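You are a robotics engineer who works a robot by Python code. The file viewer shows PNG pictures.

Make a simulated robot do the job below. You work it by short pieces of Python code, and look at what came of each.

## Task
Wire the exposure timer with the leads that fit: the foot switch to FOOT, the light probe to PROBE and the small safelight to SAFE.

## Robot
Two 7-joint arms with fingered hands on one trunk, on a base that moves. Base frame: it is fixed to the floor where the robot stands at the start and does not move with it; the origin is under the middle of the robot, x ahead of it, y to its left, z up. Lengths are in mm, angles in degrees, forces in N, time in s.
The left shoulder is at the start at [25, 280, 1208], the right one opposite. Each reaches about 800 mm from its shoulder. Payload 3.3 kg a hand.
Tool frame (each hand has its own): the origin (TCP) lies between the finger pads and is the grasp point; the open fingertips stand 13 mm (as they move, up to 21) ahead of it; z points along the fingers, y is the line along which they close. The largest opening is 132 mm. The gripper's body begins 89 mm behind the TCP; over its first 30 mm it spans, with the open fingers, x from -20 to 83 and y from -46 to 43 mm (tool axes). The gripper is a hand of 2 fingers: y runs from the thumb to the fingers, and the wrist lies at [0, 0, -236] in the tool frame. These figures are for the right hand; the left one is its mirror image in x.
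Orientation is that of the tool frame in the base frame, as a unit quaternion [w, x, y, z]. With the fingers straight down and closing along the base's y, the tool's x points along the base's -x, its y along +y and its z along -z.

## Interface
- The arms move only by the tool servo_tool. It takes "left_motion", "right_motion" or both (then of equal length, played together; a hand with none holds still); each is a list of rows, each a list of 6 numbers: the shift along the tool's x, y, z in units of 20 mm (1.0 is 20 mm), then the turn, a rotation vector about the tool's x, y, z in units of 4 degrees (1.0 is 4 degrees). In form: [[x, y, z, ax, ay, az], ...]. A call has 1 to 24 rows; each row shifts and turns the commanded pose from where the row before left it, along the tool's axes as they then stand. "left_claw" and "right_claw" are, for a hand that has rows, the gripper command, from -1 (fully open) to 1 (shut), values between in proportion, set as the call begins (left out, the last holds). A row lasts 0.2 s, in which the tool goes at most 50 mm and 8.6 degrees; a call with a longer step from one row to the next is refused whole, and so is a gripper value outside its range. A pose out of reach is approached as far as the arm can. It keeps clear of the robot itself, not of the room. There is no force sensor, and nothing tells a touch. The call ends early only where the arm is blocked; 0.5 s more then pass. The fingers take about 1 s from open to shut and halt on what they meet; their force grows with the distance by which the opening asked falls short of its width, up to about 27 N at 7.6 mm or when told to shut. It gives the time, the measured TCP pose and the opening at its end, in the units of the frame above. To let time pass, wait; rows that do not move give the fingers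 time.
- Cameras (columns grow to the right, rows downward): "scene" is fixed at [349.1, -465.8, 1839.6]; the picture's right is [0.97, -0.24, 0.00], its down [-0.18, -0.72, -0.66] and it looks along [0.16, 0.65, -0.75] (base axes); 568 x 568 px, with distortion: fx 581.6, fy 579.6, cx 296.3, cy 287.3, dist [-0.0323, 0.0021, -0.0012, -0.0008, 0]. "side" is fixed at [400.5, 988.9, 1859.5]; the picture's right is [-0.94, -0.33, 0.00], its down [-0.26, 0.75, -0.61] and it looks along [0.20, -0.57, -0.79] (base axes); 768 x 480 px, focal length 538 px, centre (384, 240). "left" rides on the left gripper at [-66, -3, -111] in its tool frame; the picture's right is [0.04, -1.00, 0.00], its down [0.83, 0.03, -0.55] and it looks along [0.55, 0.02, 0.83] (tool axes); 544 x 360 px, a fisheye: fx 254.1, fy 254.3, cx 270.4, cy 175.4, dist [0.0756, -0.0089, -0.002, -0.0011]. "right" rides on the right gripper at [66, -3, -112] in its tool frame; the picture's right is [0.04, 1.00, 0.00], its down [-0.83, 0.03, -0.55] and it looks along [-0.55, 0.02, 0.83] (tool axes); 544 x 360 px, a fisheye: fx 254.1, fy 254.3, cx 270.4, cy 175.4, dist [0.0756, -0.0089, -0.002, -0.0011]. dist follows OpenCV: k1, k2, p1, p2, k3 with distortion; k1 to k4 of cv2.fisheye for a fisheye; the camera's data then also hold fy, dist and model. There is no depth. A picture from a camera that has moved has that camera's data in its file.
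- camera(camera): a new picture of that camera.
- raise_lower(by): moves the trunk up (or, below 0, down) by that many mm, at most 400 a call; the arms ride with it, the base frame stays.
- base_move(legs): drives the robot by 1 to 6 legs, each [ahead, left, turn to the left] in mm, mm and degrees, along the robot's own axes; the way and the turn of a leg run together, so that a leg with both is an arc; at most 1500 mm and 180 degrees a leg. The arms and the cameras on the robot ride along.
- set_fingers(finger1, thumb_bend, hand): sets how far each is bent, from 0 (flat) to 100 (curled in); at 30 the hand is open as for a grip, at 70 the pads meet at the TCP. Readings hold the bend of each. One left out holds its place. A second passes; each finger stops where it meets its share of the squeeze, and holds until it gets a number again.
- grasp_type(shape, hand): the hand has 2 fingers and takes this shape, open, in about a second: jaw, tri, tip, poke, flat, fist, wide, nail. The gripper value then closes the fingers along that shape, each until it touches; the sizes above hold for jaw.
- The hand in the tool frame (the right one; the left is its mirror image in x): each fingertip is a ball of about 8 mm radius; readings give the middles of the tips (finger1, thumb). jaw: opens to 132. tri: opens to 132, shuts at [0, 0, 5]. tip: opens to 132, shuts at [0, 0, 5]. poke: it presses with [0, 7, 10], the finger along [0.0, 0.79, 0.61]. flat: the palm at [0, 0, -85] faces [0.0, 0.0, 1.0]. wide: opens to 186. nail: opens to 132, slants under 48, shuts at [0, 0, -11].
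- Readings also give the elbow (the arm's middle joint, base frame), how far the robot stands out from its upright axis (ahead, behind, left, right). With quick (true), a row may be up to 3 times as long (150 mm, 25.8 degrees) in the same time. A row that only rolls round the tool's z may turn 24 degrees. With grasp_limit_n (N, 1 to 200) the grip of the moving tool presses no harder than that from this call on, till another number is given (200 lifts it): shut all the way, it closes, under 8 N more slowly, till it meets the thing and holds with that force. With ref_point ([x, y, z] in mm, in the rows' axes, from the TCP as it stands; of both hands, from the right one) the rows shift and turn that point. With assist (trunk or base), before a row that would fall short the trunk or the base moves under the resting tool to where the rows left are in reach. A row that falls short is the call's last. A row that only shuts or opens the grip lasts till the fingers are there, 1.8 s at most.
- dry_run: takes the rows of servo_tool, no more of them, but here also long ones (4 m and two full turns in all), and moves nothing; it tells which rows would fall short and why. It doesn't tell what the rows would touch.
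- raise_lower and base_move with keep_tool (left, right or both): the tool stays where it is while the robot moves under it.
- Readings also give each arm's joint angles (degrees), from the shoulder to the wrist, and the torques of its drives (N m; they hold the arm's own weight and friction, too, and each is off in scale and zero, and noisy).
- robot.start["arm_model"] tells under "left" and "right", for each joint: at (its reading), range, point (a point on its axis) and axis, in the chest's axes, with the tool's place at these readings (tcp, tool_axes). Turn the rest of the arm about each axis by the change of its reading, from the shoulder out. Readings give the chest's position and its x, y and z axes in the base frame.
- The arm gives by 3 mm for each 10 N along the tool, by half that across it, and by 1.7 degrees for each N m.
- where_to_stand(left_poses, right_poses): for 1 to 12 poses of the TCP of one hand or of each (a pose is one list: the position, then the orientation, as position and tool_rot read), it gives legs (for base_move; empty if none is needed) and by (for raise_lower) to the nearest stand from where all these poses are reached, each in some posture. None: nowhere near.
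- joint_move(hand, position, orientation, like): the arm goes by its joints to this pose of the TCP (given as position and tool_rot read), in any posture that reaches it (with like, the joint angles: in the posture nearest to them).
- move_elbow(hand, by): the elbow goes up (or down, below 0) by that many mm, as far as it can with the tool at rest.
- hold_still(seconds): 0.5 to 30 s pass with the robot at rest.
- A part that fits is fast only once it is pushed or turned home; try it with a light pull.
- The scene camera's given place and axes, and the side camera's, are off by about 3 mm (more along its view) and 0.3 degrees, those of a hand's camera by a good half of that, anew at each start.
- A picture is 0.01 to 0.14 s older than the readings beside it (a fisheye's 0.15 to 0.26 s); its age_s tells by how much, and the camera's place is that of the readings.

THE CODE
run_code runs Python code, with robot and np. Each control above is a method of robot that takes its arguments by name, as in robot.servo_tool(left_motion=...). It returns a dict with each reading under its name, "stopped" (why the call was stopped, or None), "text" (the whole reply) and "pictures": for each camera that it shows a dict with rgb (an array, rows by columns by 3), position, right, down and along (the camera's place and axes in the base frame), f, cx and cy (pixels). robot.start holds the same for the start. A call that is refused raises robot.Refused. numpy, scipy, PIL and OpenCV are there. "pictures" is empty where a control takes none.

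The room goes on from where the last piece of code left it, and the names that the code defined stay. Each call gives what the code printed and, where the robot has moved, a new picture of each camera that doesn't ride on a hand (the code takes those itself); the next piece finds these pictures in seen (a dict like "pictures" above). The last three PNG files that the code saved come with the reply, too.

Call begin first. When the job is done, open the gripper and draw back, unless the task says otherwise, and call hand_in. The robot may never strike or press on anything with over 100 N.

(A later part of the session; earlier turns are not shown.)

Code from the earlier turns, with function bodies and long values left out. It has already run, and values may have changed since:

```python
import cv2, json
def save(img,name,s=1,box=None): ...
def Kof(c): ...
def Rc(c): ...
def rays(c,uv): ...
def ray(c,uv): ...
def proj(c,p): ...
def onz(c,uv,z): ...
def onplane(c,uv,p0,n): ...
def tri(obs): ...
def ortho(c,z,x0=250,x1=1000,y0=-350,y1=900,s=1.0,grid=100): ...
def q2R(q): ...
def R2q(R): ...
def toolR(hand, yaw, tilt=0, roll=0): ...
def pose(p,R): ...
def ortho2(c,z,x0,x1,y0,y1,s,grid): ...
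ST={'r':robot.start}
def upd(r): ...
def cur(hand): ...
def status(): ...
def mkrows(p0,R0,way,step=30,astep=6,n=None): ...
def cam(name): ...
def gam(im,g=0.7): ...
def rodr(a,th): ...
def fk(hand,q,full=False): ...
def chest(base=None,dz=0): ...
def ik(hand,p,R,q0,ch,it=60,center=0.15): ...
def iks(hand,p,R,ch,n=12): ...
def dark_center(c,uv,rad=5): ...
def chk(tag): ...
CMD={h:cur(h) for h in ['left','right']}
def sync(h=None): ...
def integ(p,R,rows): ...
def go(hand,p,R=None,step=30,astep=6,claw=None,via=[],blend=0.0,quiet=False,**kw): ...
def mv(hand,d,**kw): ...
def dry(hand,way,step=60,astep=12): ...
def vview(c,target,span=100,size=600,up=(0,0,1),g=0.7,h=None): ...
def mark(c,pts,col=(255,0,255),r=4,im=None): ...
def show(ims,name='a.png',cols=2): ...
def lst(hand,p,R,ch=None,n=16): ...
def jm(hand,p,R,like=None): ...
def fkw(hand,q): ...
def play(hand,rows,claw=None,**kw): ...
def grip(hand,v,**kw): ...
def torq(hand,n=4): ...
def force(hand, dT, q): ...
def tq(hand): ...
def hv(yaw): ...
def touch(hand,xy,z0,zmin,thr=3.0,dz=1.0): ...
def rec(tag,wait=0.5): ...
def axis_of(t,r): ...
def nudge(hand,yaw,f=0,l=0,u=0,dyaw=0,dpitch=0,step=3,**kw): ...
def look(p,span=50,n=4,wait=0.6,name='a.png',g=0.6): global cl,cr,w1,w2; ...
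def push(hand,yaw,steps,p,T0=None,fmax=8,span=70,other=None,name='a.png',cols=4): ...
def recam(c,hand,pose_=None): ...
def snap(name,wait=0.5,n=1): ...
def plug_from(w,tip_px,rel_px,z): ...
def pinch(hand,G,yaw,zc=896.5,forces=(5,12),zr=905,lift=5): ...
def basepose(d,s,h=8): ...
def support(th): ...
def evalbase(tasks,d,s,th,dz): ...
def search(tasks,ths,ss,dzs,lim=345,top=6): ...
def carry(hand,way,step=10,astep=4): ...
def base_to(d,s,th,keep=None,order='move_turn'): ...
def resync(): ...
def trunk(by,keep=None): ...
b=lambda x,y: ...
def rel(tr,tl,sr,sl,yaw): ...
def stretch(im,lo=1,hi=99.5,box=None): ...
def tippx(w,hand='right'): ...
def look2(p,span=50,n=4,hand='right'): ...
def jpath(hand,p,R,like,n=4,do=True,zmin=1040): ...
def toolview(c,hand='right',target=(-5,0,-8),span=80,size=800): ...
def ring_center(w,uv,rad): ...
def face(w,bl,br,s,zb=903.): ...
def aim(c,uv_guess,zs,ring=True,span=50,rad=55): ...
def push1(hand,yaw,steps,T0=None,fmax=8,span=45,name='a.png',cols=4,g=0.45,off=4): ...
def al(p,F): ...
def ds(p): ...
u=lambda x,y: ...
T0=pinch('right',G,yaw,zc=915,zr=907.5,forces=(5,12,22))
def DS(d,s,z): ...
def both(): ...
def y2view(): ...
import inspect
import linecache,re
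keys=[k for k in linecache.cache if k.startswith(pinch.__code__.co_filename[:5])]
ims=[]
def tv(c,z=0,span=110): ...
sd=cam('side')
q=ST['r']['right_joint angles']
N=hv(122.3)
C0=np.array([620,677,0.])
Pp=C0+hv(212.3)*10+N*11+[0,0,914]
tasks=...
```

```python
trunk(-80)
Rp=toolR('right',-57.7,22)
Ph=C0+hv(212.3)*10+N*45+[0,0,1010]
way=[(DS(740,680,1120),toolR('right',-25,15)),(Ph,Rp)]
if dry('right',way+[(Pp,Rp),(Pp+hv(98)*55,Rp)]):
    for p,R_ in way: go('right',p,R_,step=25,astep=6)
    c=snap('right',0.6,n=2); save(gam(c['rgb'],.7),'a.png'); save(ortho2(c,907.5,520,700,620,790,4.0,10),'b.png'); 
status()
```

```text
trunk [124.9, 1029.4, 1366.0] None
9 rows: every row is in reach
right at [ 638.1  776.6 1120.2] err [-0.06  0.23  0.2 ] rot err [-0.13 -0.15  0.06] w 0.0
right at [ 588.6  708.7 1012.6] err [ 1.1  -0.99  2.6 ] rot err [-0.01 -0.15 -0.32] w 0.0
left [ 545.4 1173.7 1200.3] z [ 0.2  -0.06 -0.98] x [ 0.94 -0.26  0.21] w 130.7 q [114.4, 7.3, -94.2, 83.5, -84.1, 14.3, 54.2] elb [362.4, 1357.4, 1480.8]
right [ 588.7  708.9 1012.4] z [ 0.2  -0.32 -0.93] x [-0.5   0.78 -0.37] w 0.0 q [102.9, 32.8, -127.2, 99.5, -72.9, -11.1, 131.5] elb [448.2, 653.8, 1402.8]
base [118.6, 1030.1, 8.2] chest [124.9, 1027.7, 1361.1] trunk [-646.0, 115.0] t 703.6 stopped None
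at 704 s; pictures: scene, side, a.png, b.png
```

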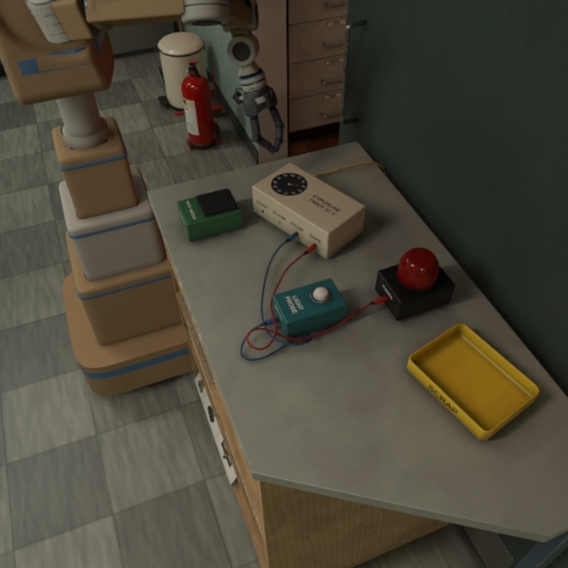

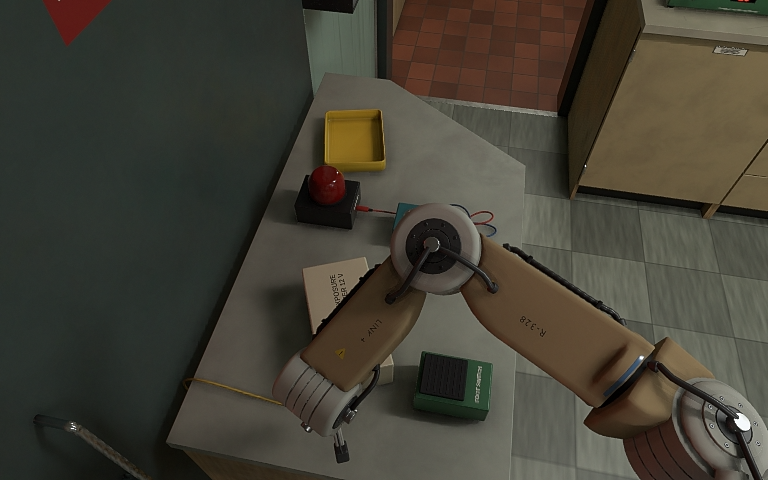

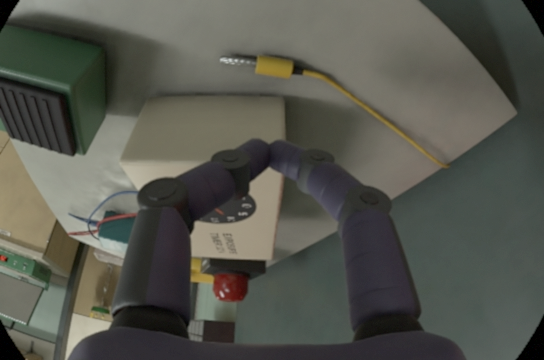

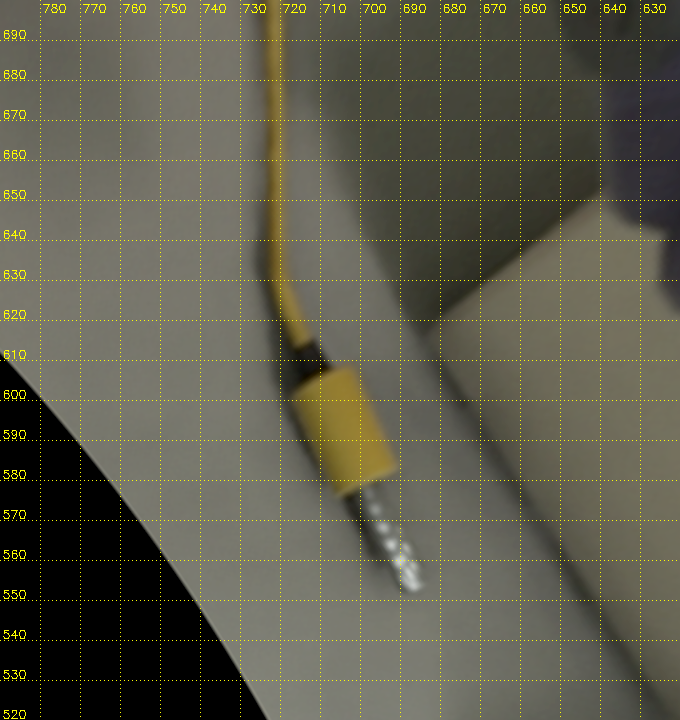

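```python
C0=np.array([620,678.4,0.])
Pp=C0+hv(212.3)*11+N*16.5+[0,0,915.5]
go('right',Pp-Rp[:,2]*35,Rp,step=12)
T0,q=torq('right',2); ims=[snap('right',0.3)]
for k in (15,6,0):
    go('right',Pp-Rp[:,2]*k,Rp,step=5); T,q=torq('right',1); f=force('right',T-T0,q); print(k,f)
    if np.linalg.norm(f)>6: break
ims.append(snap('right',0.3)); show([vview(c,[597,696,907],130,500,g=.6) for c in ims])
```

```text
right at [595.9 698.8 948.5] err [1.02 1.25 0.55] rot err [ 0.07  0.09 -0.09] w 0.0
Traceback (most recent call last):
  File "code110", line 4, in <module>
    T0,q=torq('right',2); ims=[snap('right',0.3)]
                               ~~~~^^^^^^^^^^^^^
  File "code45", line 15, in snap
    c=_snap0(name,wait,n)
  File "code11", line 24, in snap
    if wait: upd(robot.hold_still(seconds=wait))
                 ~~~~~~~~~~~~~~~~^^^^^^^^^^^^^^
Refused: 0.3 is not a number from 0.5 to 30
at 706 s; pictures: scene, side
```

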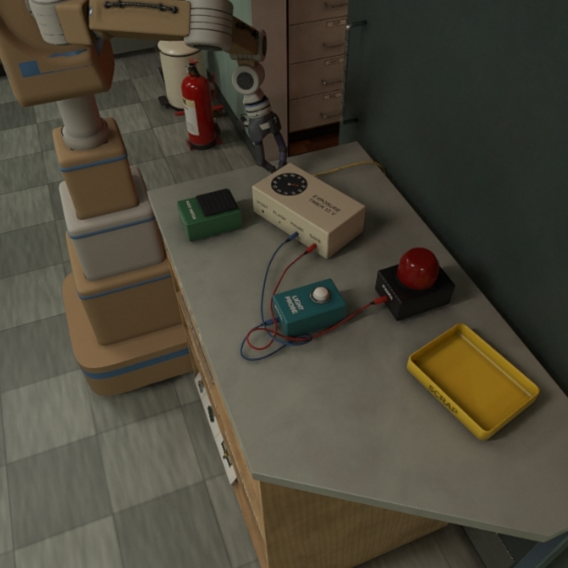

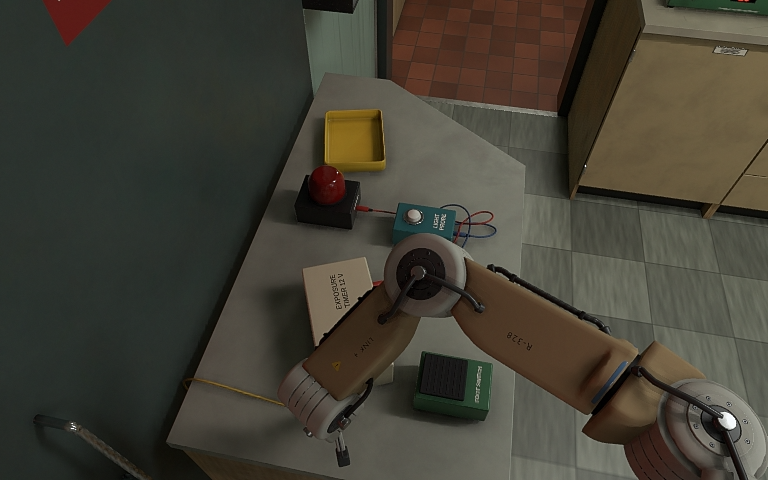

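```python
ims=[snap('right',0.5)]
for k in (15,6,0):
    go('right',Pp-Rp[:,2]*k,Rp,step=5); T,q=torq('right',1); f=force('right',T-T0,q); print(k,f)
    if np.linalg.norm(f)>6: break
ims.append(snap('right',0.5)); show([vview(c,[597,696,907],130,500,g=.6) for c in ims])
```

```text
right at [601.6 692.1 929.5] err [2.72 0.88 0.09] rot err [ 0.02  0.01 -0.02] w 0.0
15 [-0.06 -0.19 -0.11]
right at [602.9 689.1 921.2] err [2.22 0.73 0.14] rot err [ 0.02  0.01 -0.02] w 0.0
6 [-0.39  0.46  0.99]
right at [603.7 687.5 915.4] err [ 1.81  1.03 -0.1 ] rot err [ 0.02  0.01 -0.02] w 0.0
0 [-0.32  0.13  0.57]
at 711 s; pictures: scene, side, a.png
```

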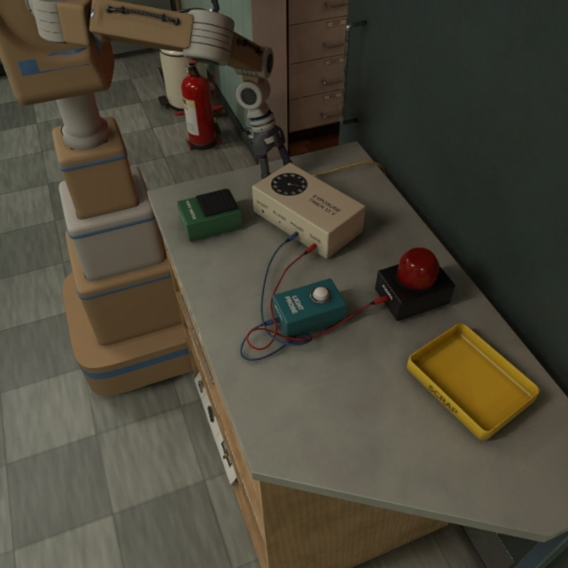

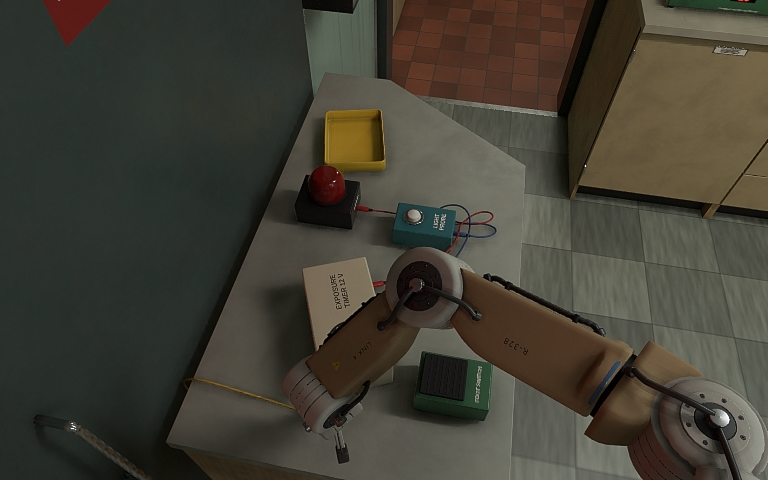

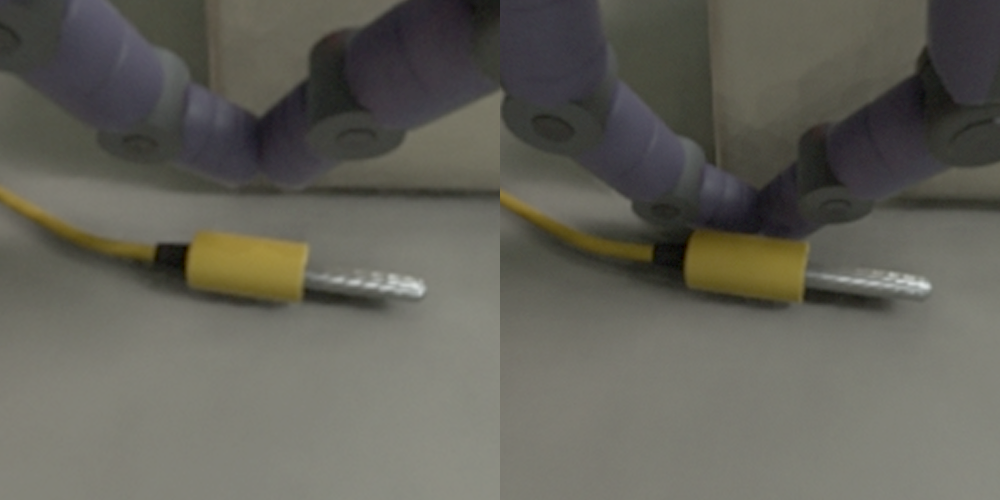

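```python
ims=[]
p0=Pp+hv(32.3)*3-[0,0,0.7]
for k in (15,30,45,58):
    p=p0+hv(114)*k
    go('right',p,toolR('right',-57.7-k*0.15,22),step=3); c=snap('right',0.5); T,q=tq('right'); print(k,force('right',T-T0,q))
    ims.append(vview(c,[p[0]-8,p[1]+15,907],150,400,g=.6))
show(ims,cols=4); save(ortho2(c,907.5,500,760,640,840,3.0,20),'b.png')
```

```text
right at [600.4 703.4 914.9] err [2.08 1.62 0.1 ] rot err [ 0.25 -0.12 -0.03] w 0.0
15 [ 0.04 -0.23  1.83]
right at [593.2 717.  915.2] err [0.98 1.52 0.4 ] rot err [0.08 0.01 0.04] w 0.0
30 [ 0.61 -0.95  3.39]
right at [586.5 729.5 914.3] err [ 0.38  0.32 -0.5 ] rot err [-0.    0.07  0.07] w 0.0
45 [ 0.6  -0.84  2.76]
right at [582.8 742.3 917.1] err [1.97 1.24 2.3 ] rot err [0.08 0.08 0.24] w 0.0
58 [ 0.2  -0.11 -0.63]
at 719 s; pictures: scene, side, a.png, b.png
```

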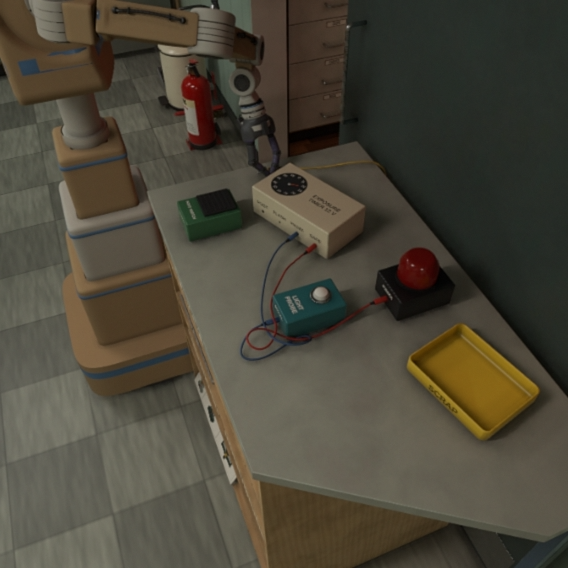

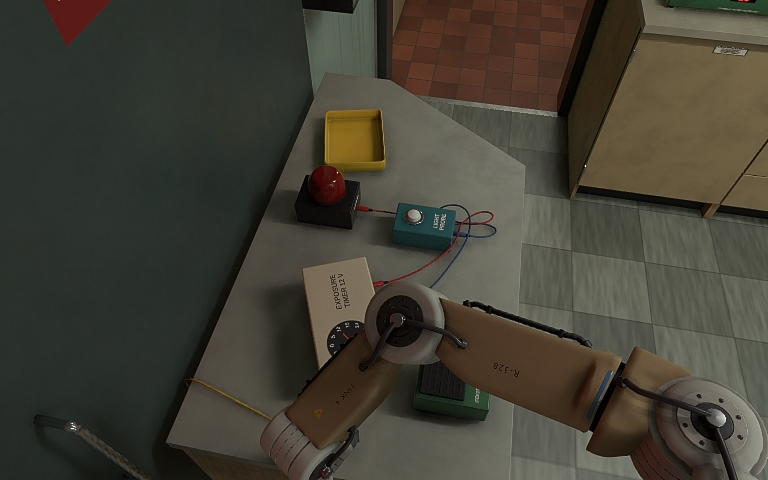

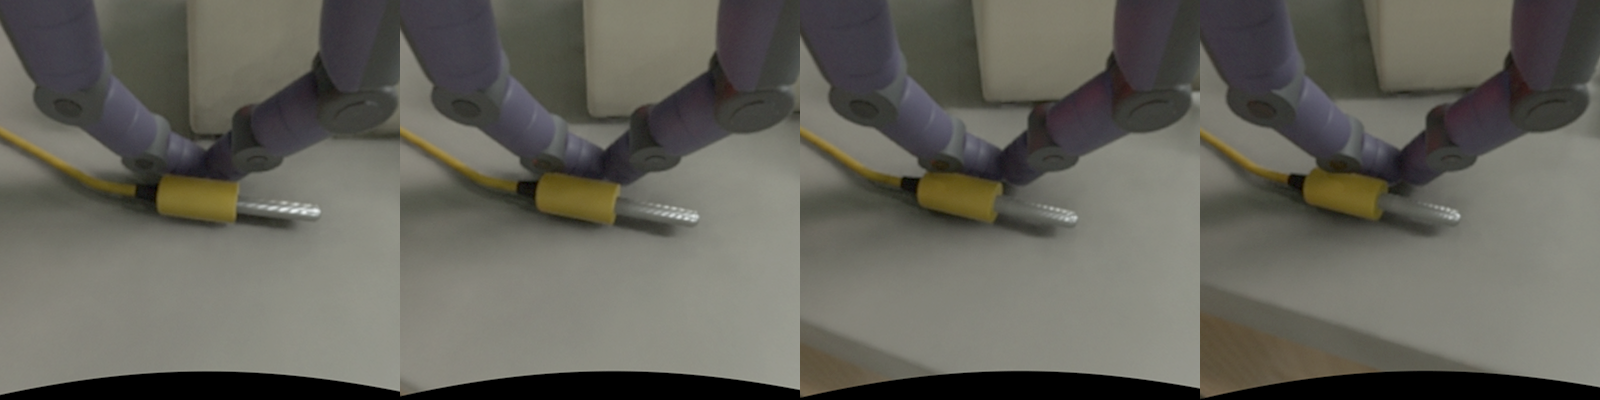

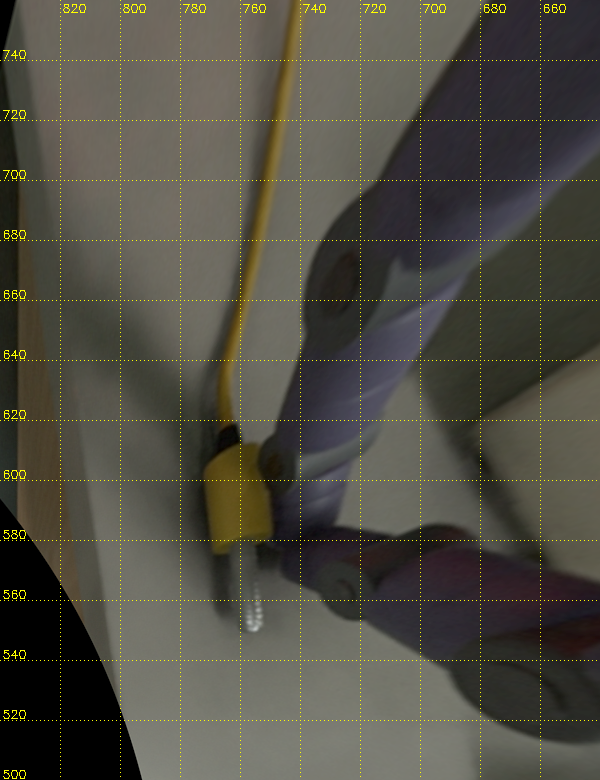

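```python
p,R_=CMD['right']
go('right',p-hv(110)*8+[0,0,3],R_,step=2); go('right',p-hv(110)*12+[0,0,25],R_,step=5)
c=snap('right',0.5); a=ortho2(c,907.5,500,760,640,840,2.5,20)
go('right',p+[0,0,110],R_,step=15); c=snap('right',1.0); save(np.hstack([a,ortho2(c,907.5,500,760,640,840,2.5,20)]),'a.png'); status()
```

```text
right at [584.8 734.2 917.7] err [ 1.23  0.66 -0.1 ] rot err [-0.07 -0.01 -0.08] w 0.0
right at [584.7 730.5 940.6] err [-0.23  0.72  0.8 ] rot err [0.15 0.14 0.07] w 0.0
right at [ 583.2  741.4 1025.3] err [2.37 0.34 0.5 ] rot err [ 0.02 -0.04  0.1 ] w 0.0
left [ 545.4 1173.9 1200.3] z [ 0.2  -0.06 -0.98] x [ 0.94 -0.26  0.21] w 130.7 q [114.9, 7.2, -93.9, 83.0, -84.7, 14.7, 53.8] elb [365.5, 1356.7, 1480.4]
right [ 582.1  741.7 1025.6] z [ 0.15 -0.34 -0.93] x [-0.37  0.85 -0.38] w 0.0 q [104.6, 25.7, -125.8, 97.5, -77.2, -3.8, 143.8] elb [456.8, 686.1, 1404.6]
base [118.6, 1030.1, 8.2] chest [124.0, 1028.4, 1356.5] trunk [-639.0, 122.0] t 725.1 stopped None
at 725 s; pictures: scene, side, a.png
```

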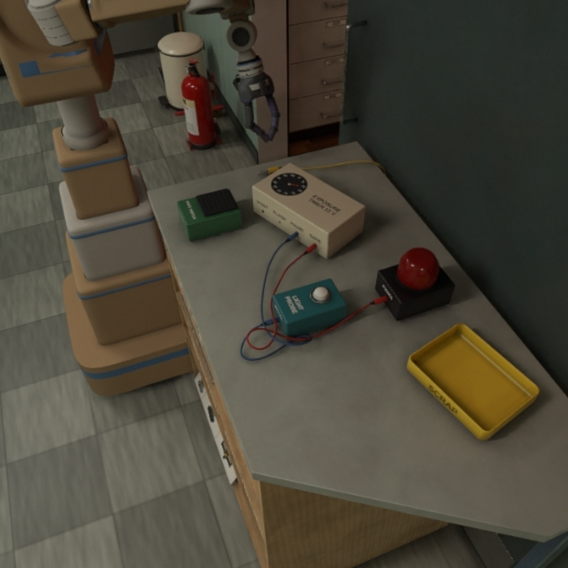

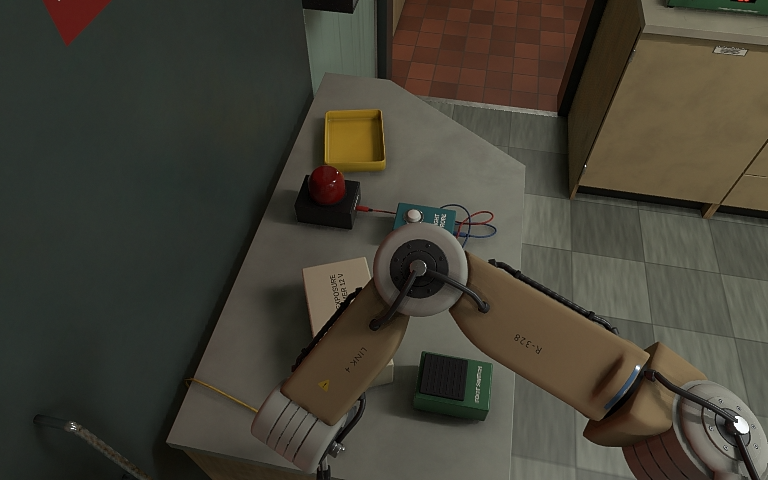

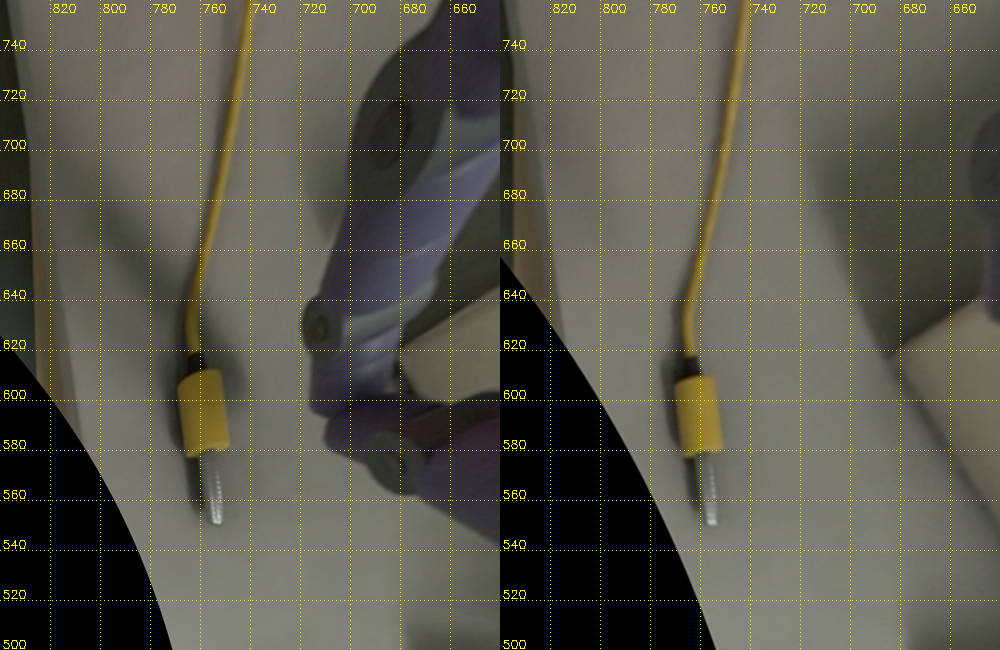

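```python
way=[(np.array([585,755,1035.]),toolR('right',-20,5)),(np.array([585,760,1035.]),toolR('right',60)),(np.array([580,760,1035.]),toolR('right',130)),(np.array([570,758,1020.]),toolR('right',187))]
if dry('right',way):
    go('right',way[-1][0],way[-1][1],via=way[:-1],step=20,astep=7)
    upd(robot.grasp_type(shape='nail',hand='right')); grip('right',0.66)
    c=snap('right',0.6,n=2); ct=recam(c,'right',(np.zeros(3),np.eye(3)))
    # finger plane in tool frame
    ys=np.arange(-110,110,1/4.);zs=np.arange(-110,20,1/4.);Y,Z=np.meshgrid(ys,zs)
    uv=proj(ct,np.c_[np.zeros(Y.size),Y.ravel(),Z.ravel()]).astype(np.float32)
    im=gam(cv2.remap(c['rgb'],uv[:,0].reshape(Y.shape),uv[:,1].reshape(Y.shape),cv2.INTER_CUBIC),.5)
    for y in range(-100,101,20): im[::3,int((y+110)*4)]=(255,255,0); cv2.putText(im,str(y),(int((y+110)*4)+2,12),0,.4,(255,255,0))
    for z in range(-100,20,20): im[int((z+110)*4),::3]=(255,255,0); cv2.putText(im,str(z),(2,int((z+110)*4)-2),0,.4,(255,255,0))
    save(im,'a.png'); save(ortho2(c,907.5,520,680,670,830,4.0,10),'b.png')
status()
```

```text
23 rows: every row is in reach
right at [ 571.7  758.6 1020.5] err [1.7 0.6 0.5] rot err [ 0.23  0.01 -0.23] w 0.0
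right claw 0.66 w 22.1 [71.0, 52.0] [[0.5, 17.6, -12.4], [-0.1, -21.6, -11.7]]
left [ 545.4 1173.7 1200.3] z [ 0.2  -0.06 -0.98] x [ 0.94 -0.26  0.21] w 130.7 q [114.7, 7.3, -93.9, 83.1, -84.6, 14.6, 53.8] elb [362.1, 1355.2, 1476.1]
right [ 571.8  758.1 1019.5] z [-0.  0. -1.] x [0.99 0.12 0.  ] w 22.6 q [105.6, 39.1, -124.0, 94.9, -64.8, 9.7, -124.2] elb [437.2, 624.7, 1405.5]
base [118.6, 1030.1, 8.2] chest [123.9, 1029.6, 1358.0] trunk [-639.0, 122.0] t 738.0 stopped None
at 738 s; pictures: scene, side, a.png, b.png
```

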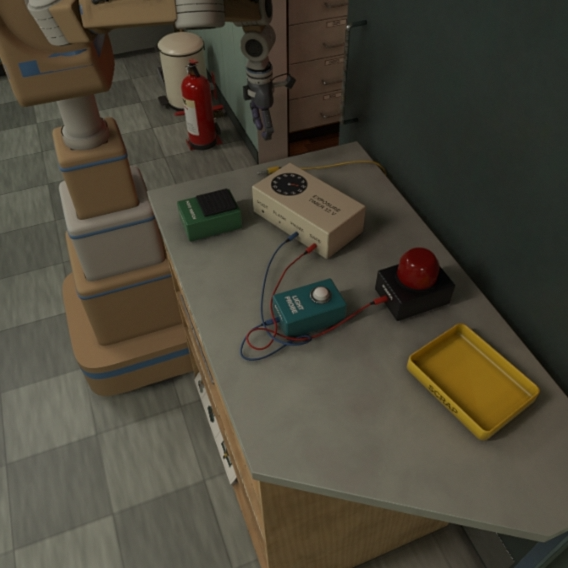

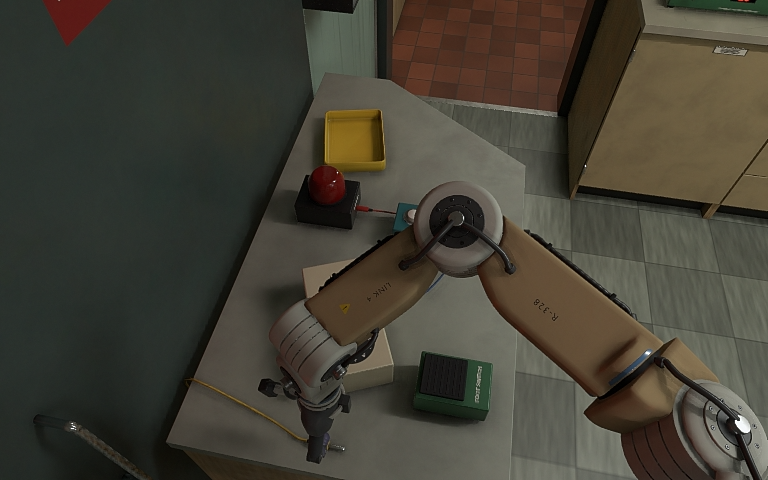

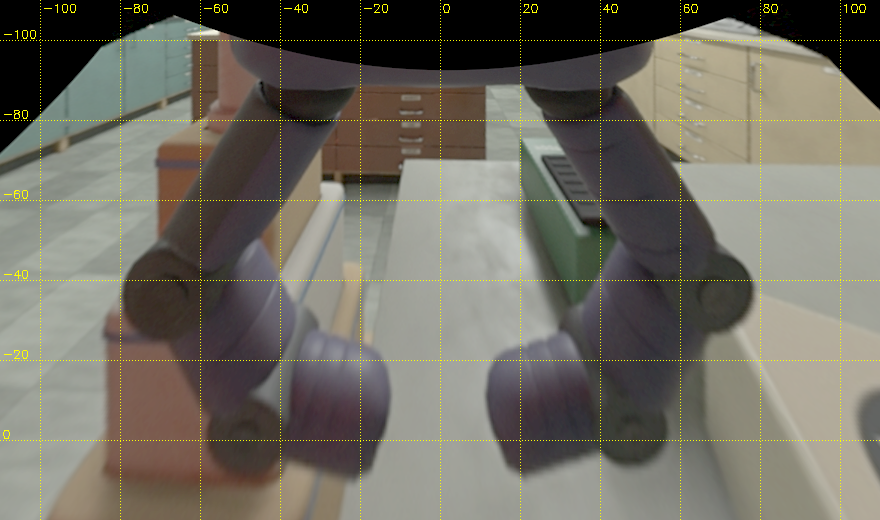

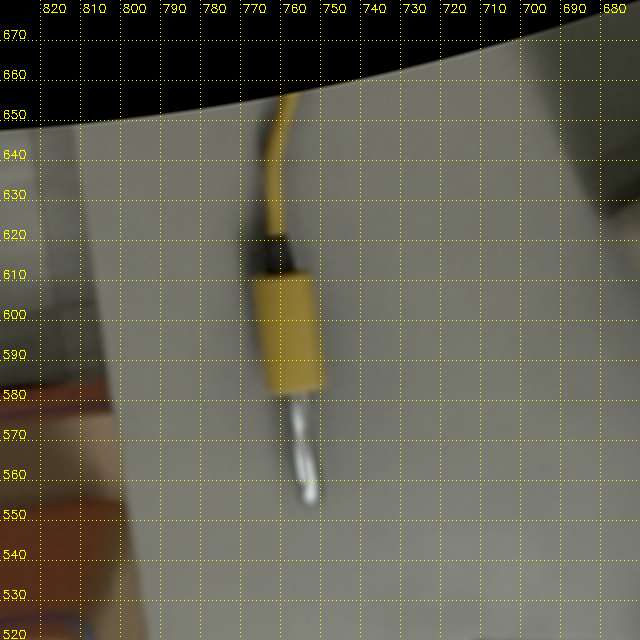

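```python
yaw=187.2; G=np.array([553.5,752.5,0])-hv(yaw)*45.5
go('right',G+[0,0,930],toolR('right',yaw),step=12)
c=snap('right',0.6,n=3); w=vview(c,G+hv(yaw)*11+[0,0,907.5],100,700,g=.6); save(w['rgb'],'a.png'); print(proj(w,np.array([G+hv(yaw)*45.5+[0,0,907.5],G-hv(yaw)*22.5+[0,0,907.5],G+[0,0,907.5]])))
```

```text
right at [599.6 758.7 928.4] err [ 0.96  0.5  -1.6 ] rot err [ 0.24 -0.1  -0.09] w 22.6
[[357.97 160.96]
 [339.27 577.27]
 [346.39 418.7 ]]
at 741 s; pictures: scene, side, a.png
```

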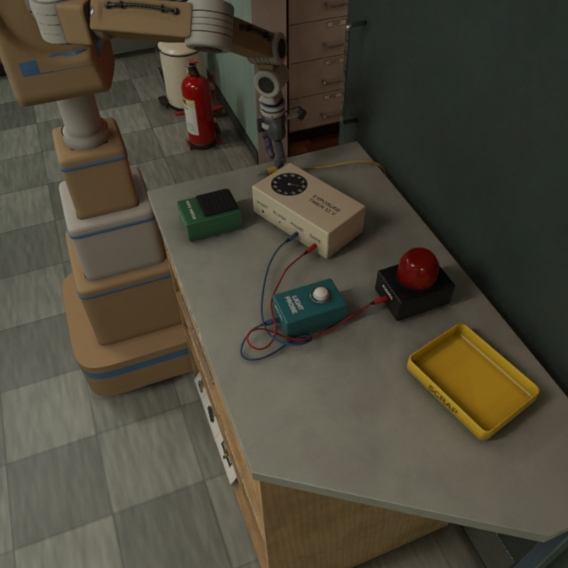

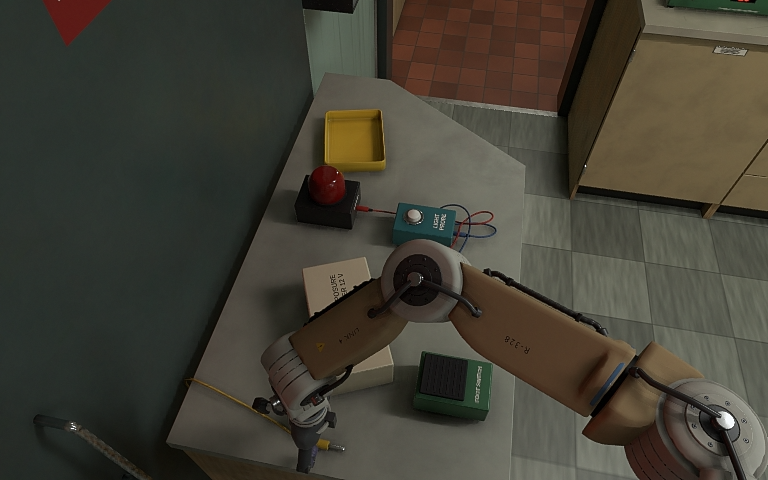

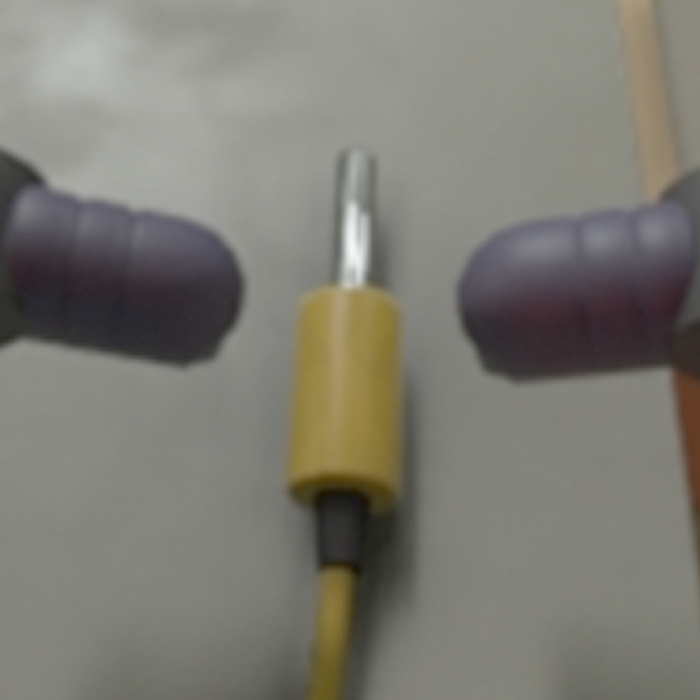

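```python
t_,yaw=plug_from(w,(357,158),(339,572),907.5)
G=t_-hv(yaw)*46
T0=pinch('right',G,yaw,zc=896.5,forces=(5,12),zr=907.5)
```

```text
tip [552.93 752.25 907.5 ] relief [620.29 760.87 907.5 ] len 67.90448267146859 yaw -172.70765074403246
right at [600.1 759.4 908.5] err [1.54 1.31 0.  ] rot err [ 0.13 -0.22 -0.18] w 22.6
  z 899.0 meas 899.7 F [ 0.29 -0.12  1.01]
  z 898.0 meas 898.9 F [ 0.02 -0.12  0.76]
  z 897.0 meas 897.5 F [-0.33 -0.01  0.79]
  z 896.0 meas 897.1 F [-0.09  0.42  2.64]
  z 895.0 meas 896.2 F [-0.24 -0.88  5.26]
down z 896.1 w 23.0 [[0.2, 18.7, -10.7], [0.7, -18.8, -11.2]] F [-0.3  -0.54  4.39]
right claw 1 w 13.6 [72.0, 57.0] [[-0.2, 13.7, -11.3], [1.1, -13.9, -12.2]]
f5 z 896.0 w 13.0 [[-0.2, 13.2, -12.2], [0.4, -13.8, -11.8]] F [0.56 0.66 1.79]
right claw 1 w 11.4 [73.0, 57.0] [[-0.4, 12.0, -12.9], [0.0, -13.9, -12.0]]
f12 z 896.1 w 10.5 [[-0.4, 12.0, -12.9], [-0.2, -13.3, -12.2]] F [-0.2   0.52  2.26]
lift z 905.2 w 10.3 [[-0.2, 13.4, -10.5], [-0.2, -13.3, -12.2]] F [ 0.24 -0.07 -1.01]
at 756 s; pictures: scene, side, a.png
```

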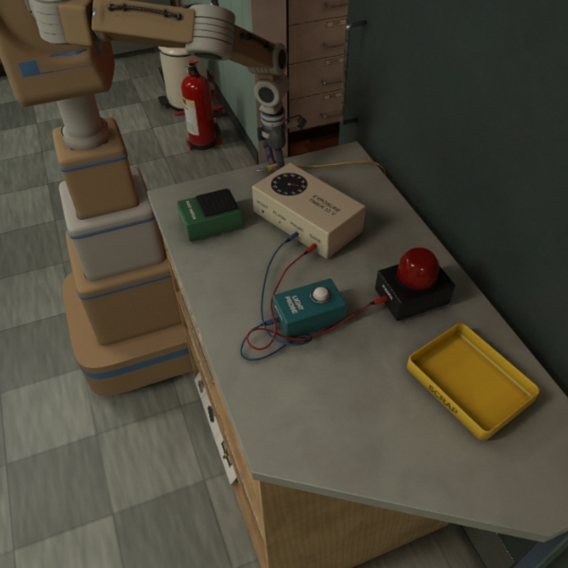

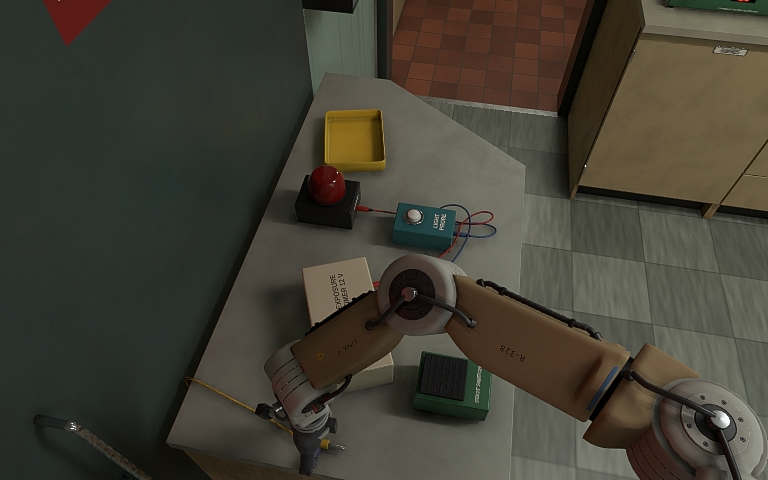

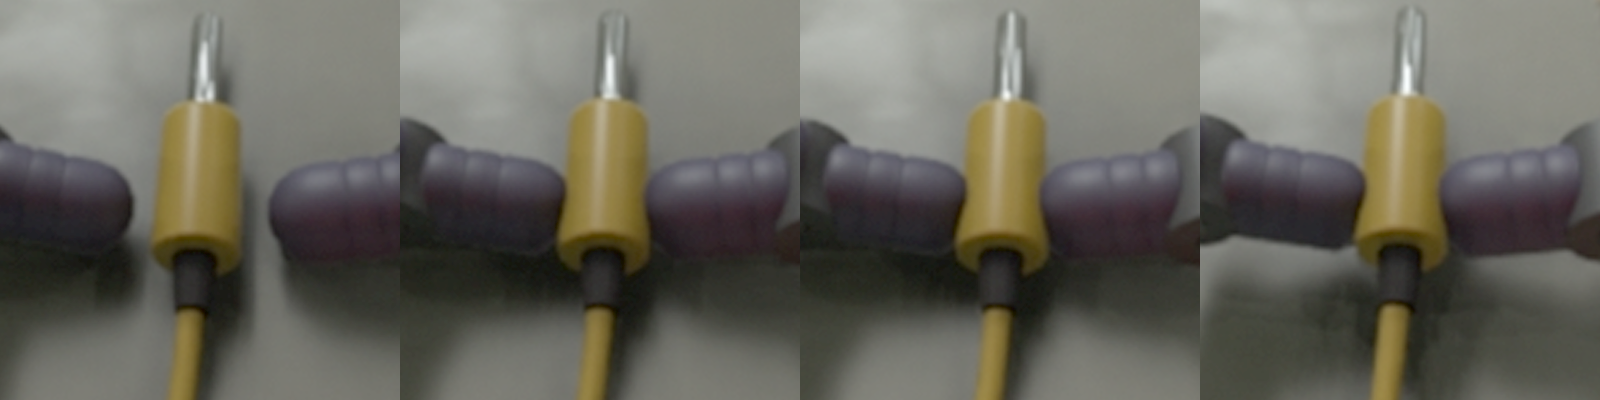

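```python
def gv(c=None,hand='right',z=-11.5,span=80,size=400):
    c=c or snap(hand,0.5,n=2); ct=recam(c,hand,(np.zeros(3),np.eye(3))); im=vview(ct,[-8,0,z],span,size,up=(0,0,-1),g=0.55)['rgb'].copy()
    cv2.putText(im,'t%d w%.1f'%(ST['r']['time'],ST['r'][hand+'_width']),(5,15),0,.5,(255,255,0)); 
    for y in range(0,size,50): im[y,::8]=(0,255,255)
    return im
GV=[gv()]
ok=carry('right',[(DS(650,668,920),toolR('right',187)),(DS(560,665,925),toolR('right',187))],step=6)
GV.append(gv())
if ok:
    base_to(60,1005,0,keep='right'); GV.append(gv())
show(GV,cols=3); status()
```

```text
right at [551.7 752.1 920.5] err [0.99 0.14 0.5 ] rot err [ 0.14 -0.45  0.11] w 9.7
right at [463.7 737.6 925. ] err [1.7  1.13 0.  ] rot err [ 0.02 -0.34  0.11] w 9.7
legs [[-200.8, 2.1, 0.0]] -> d,s,th 63.57228974859348 1001.297000882416 -0.09999999999999964 stopped None []
left [ 347.7 1146.2 1200.1] z [ 0.2  -0.06 -0.98] x [ 0.94 -0.26  0.21] w 130.7 q [113.5, 7.5, -94.2, 84.2, -83.8, 13.4, 54.6] elb [169.3, 1332.5, 1481.7]
right [467.7 737.5 924.6] z [ 0.01  0.   -1.  ] x [0.99 0.12 0.01] w 9.6 q [82.6, 15.9, -128.6, 37.4, -56.3, 25.7, -146.9] elb [266.1, 709.7, 1313.5]
base [-76.2, 1000.5, 7.9] chest [-72.8, 1003.1, 1367.7] trunk [-649.0, 112.0] t 768.4 stopped None
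at 768 s; pictures: scene, side, a.png
```

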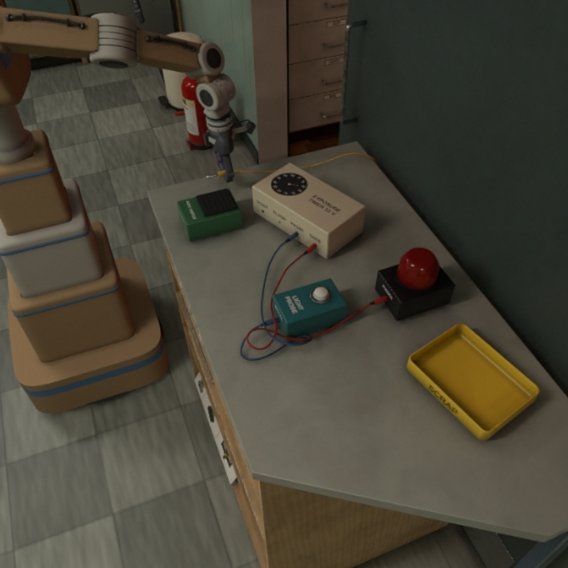

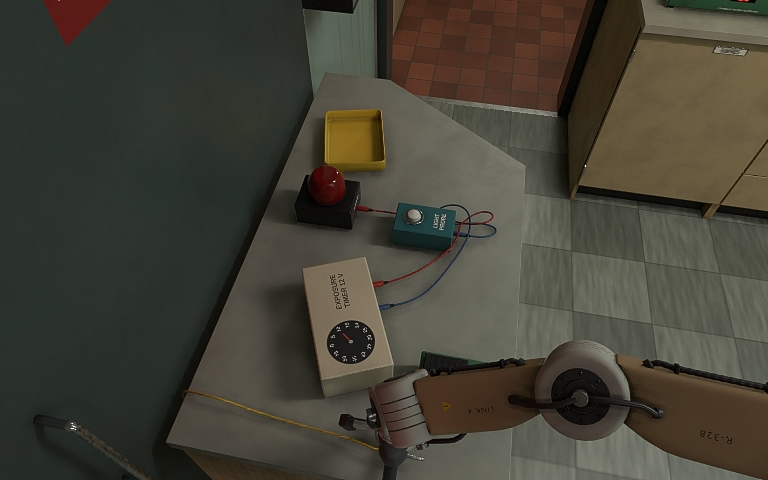

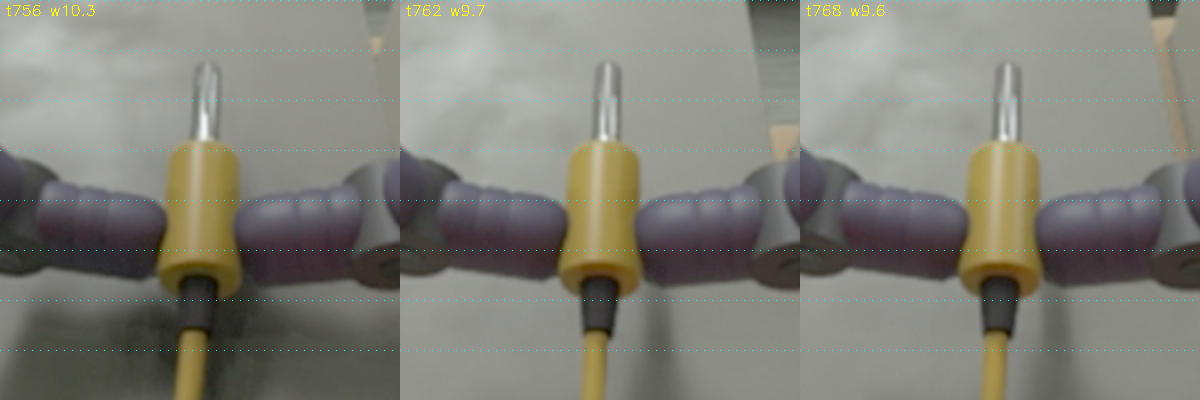

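```python
base_to(40,810,0,keep='right')
way=[(DS(530,660,965),toolR('right',187)),(DS(490,640,995),toolR('right',187)),(DS(430,590,1000),toolR('right',187))]
ok=dry('right',way) and carry('right',way,step=7)
GV.append(gv())
if ok:
    base_to(-110,800,0,keep='right'); GV.append(gv())
show(GV[-3:],cols=3); status(); save(y2view(),'b.png')
```

```text
legs [[-23.5, -191.4, 0.0]] -> d,s,th 46.963588479728365 891.7423065870021 0.09999999999999964 stopped None ['cut short: leg 1']
4 rows: every row is in reach
right at [430.9 726.5 966.6] err [-2.09 -0.84  1.6 ] rot err [0.11 0.01 0.11] w 10.1
right at [393.8 701.1 997.6] err [-2.36 -0.87  2.6 ] rot err [0.11 0.01 0.11] w 10.1
right at [ 341.5  641.9 1001.9] err [-2.2 -2.2  1.9] rot err [0.23 0.01 0.11] w 10.1
legs [[-157.2, -91.7, 0.0]] -> d,s,th -94.0623897124078 810.8824062967399 0.3000000000000007 stopped None ['cut short: leg 1']
left [ 222.7  937.1 1199.2] z [ 0.2  -0.06 -0.98] x [ 0.94 -0.25  0.21] w 130.7 q [112.8, 7.7, -94.4, 84.7, -83.4, 12.6, 55.0] elb [42.4, 1121.8, 1482.8]
right [ 343.5  644.9 1002. ] z [-0.  0. -1.] x [ 0.99  0.12 -0.  ] w 9.5 q [88.9, 0.3, -125.3, 31.0, -68.5, 29.0, -142.4] elb [141.2, 583.0, 1353.6]
base [-205.9, 790.0, 8.3] chest [-196.7, 794.2, 1372.6] trunk [-655.0, 106.0] t 784.3 stopped None
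at 784 s; pictures: scene, side, a.png, b.png
```

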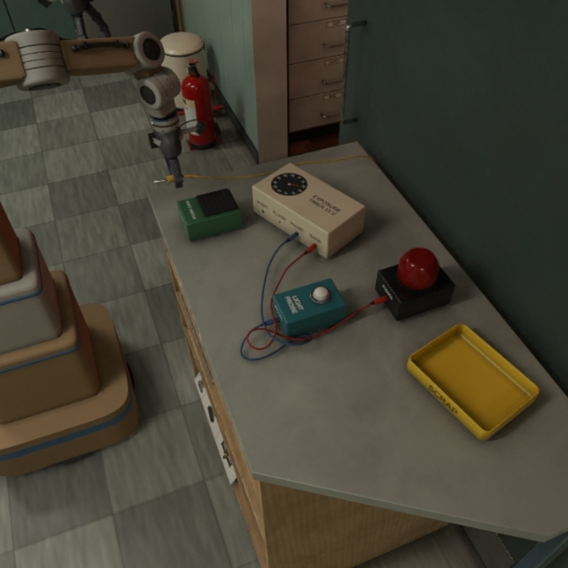

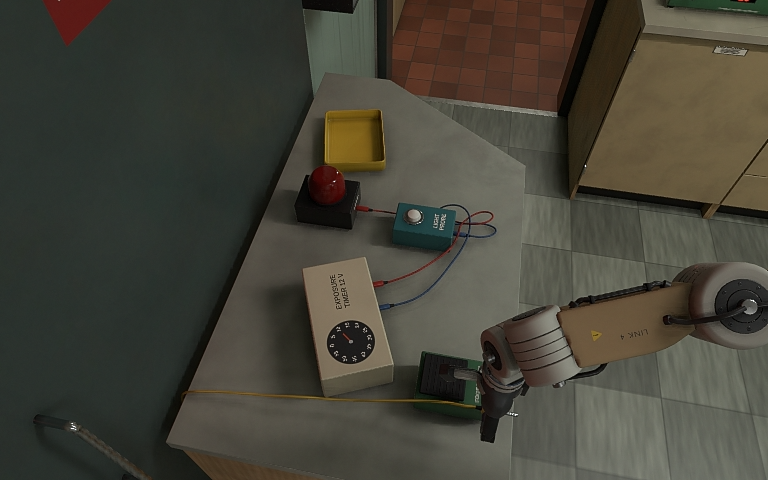

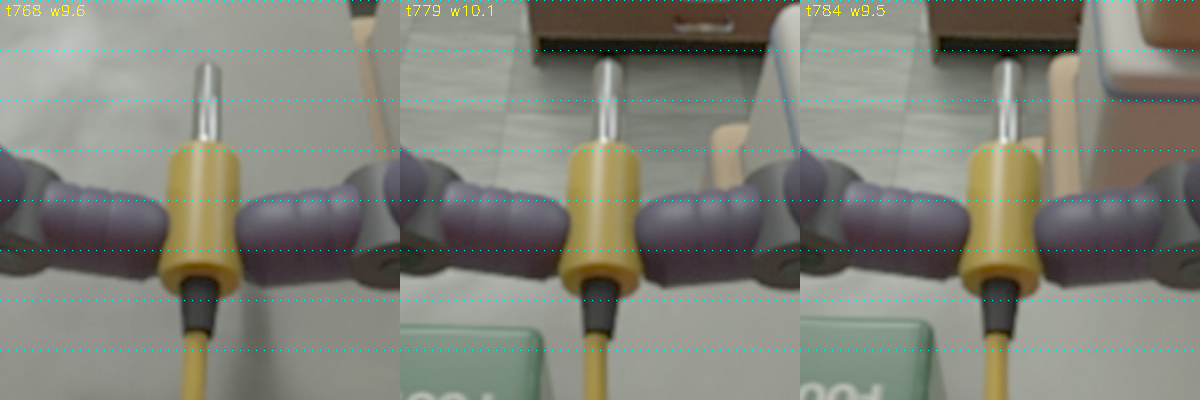

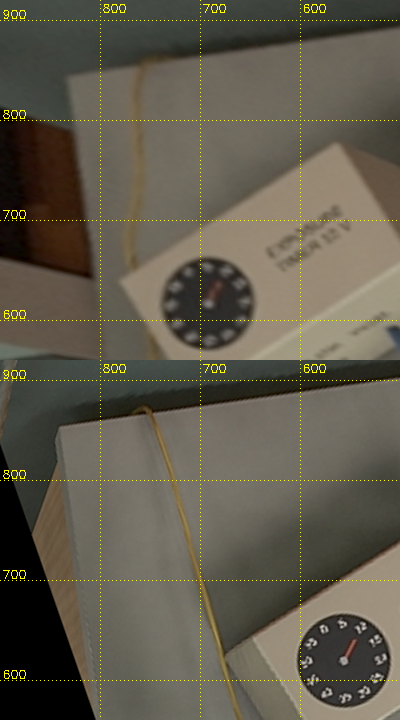

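```python
Rr=toolR('right',187)
way=[(DS(370,575,1050),Rr),(DS(340,570,1070),Rr),(DS(320,566,1080),Rr),(DS(300,563,1085),Rr),(DS(280,560,1090),Rr),(DS(260,556,1090),Rr)]
ims=[]
if dry('right',way+[(DS(200,450,1080),Rr)]):
    for p,R_ in way:
        r=go('right',p,R_,step=4); T,q=torq('right',1)
        sd=cam('side'); ims.append(vview(sd,[850,755,900],200,300))
        print('T',T,'w',ST['r']['right_width'])
        if r['right_width']<8: break
show(ims,cols=6); GV.append(gv()); show(GV[-2:],'b.png')
```

```text
10 rows: every row is in reach
right at [ 281.9  619.8 1049.7] err [-4.47 -1.1  -0.3 ] rot err [0.11 0.12 0.11] w 9.5
T [15.31 -0.09  4.33 -0.94 -0.1  -0.03  0.03] w 9.5
right at [ 255.7  609.4 1070.2] err [-1.66 -2.37  0.2 ] rot err [ 0.24 -0.1   0.11] w 9.1
T [13.23 -0.35  4.39  0.16 -0.81  0.9   0.04] w 8.8
right at [ 234.2  603.6 1079.8] err [-3.91 -1.43 -0.2 ] rot err [0.11 0.01 0.11] w 0.0
T [13.38 -0.9   4.76 -0.83 -0.03 -0.03  0.03] w 0.0
at 796 s; pictures: scene, side, a.png, b.png
```

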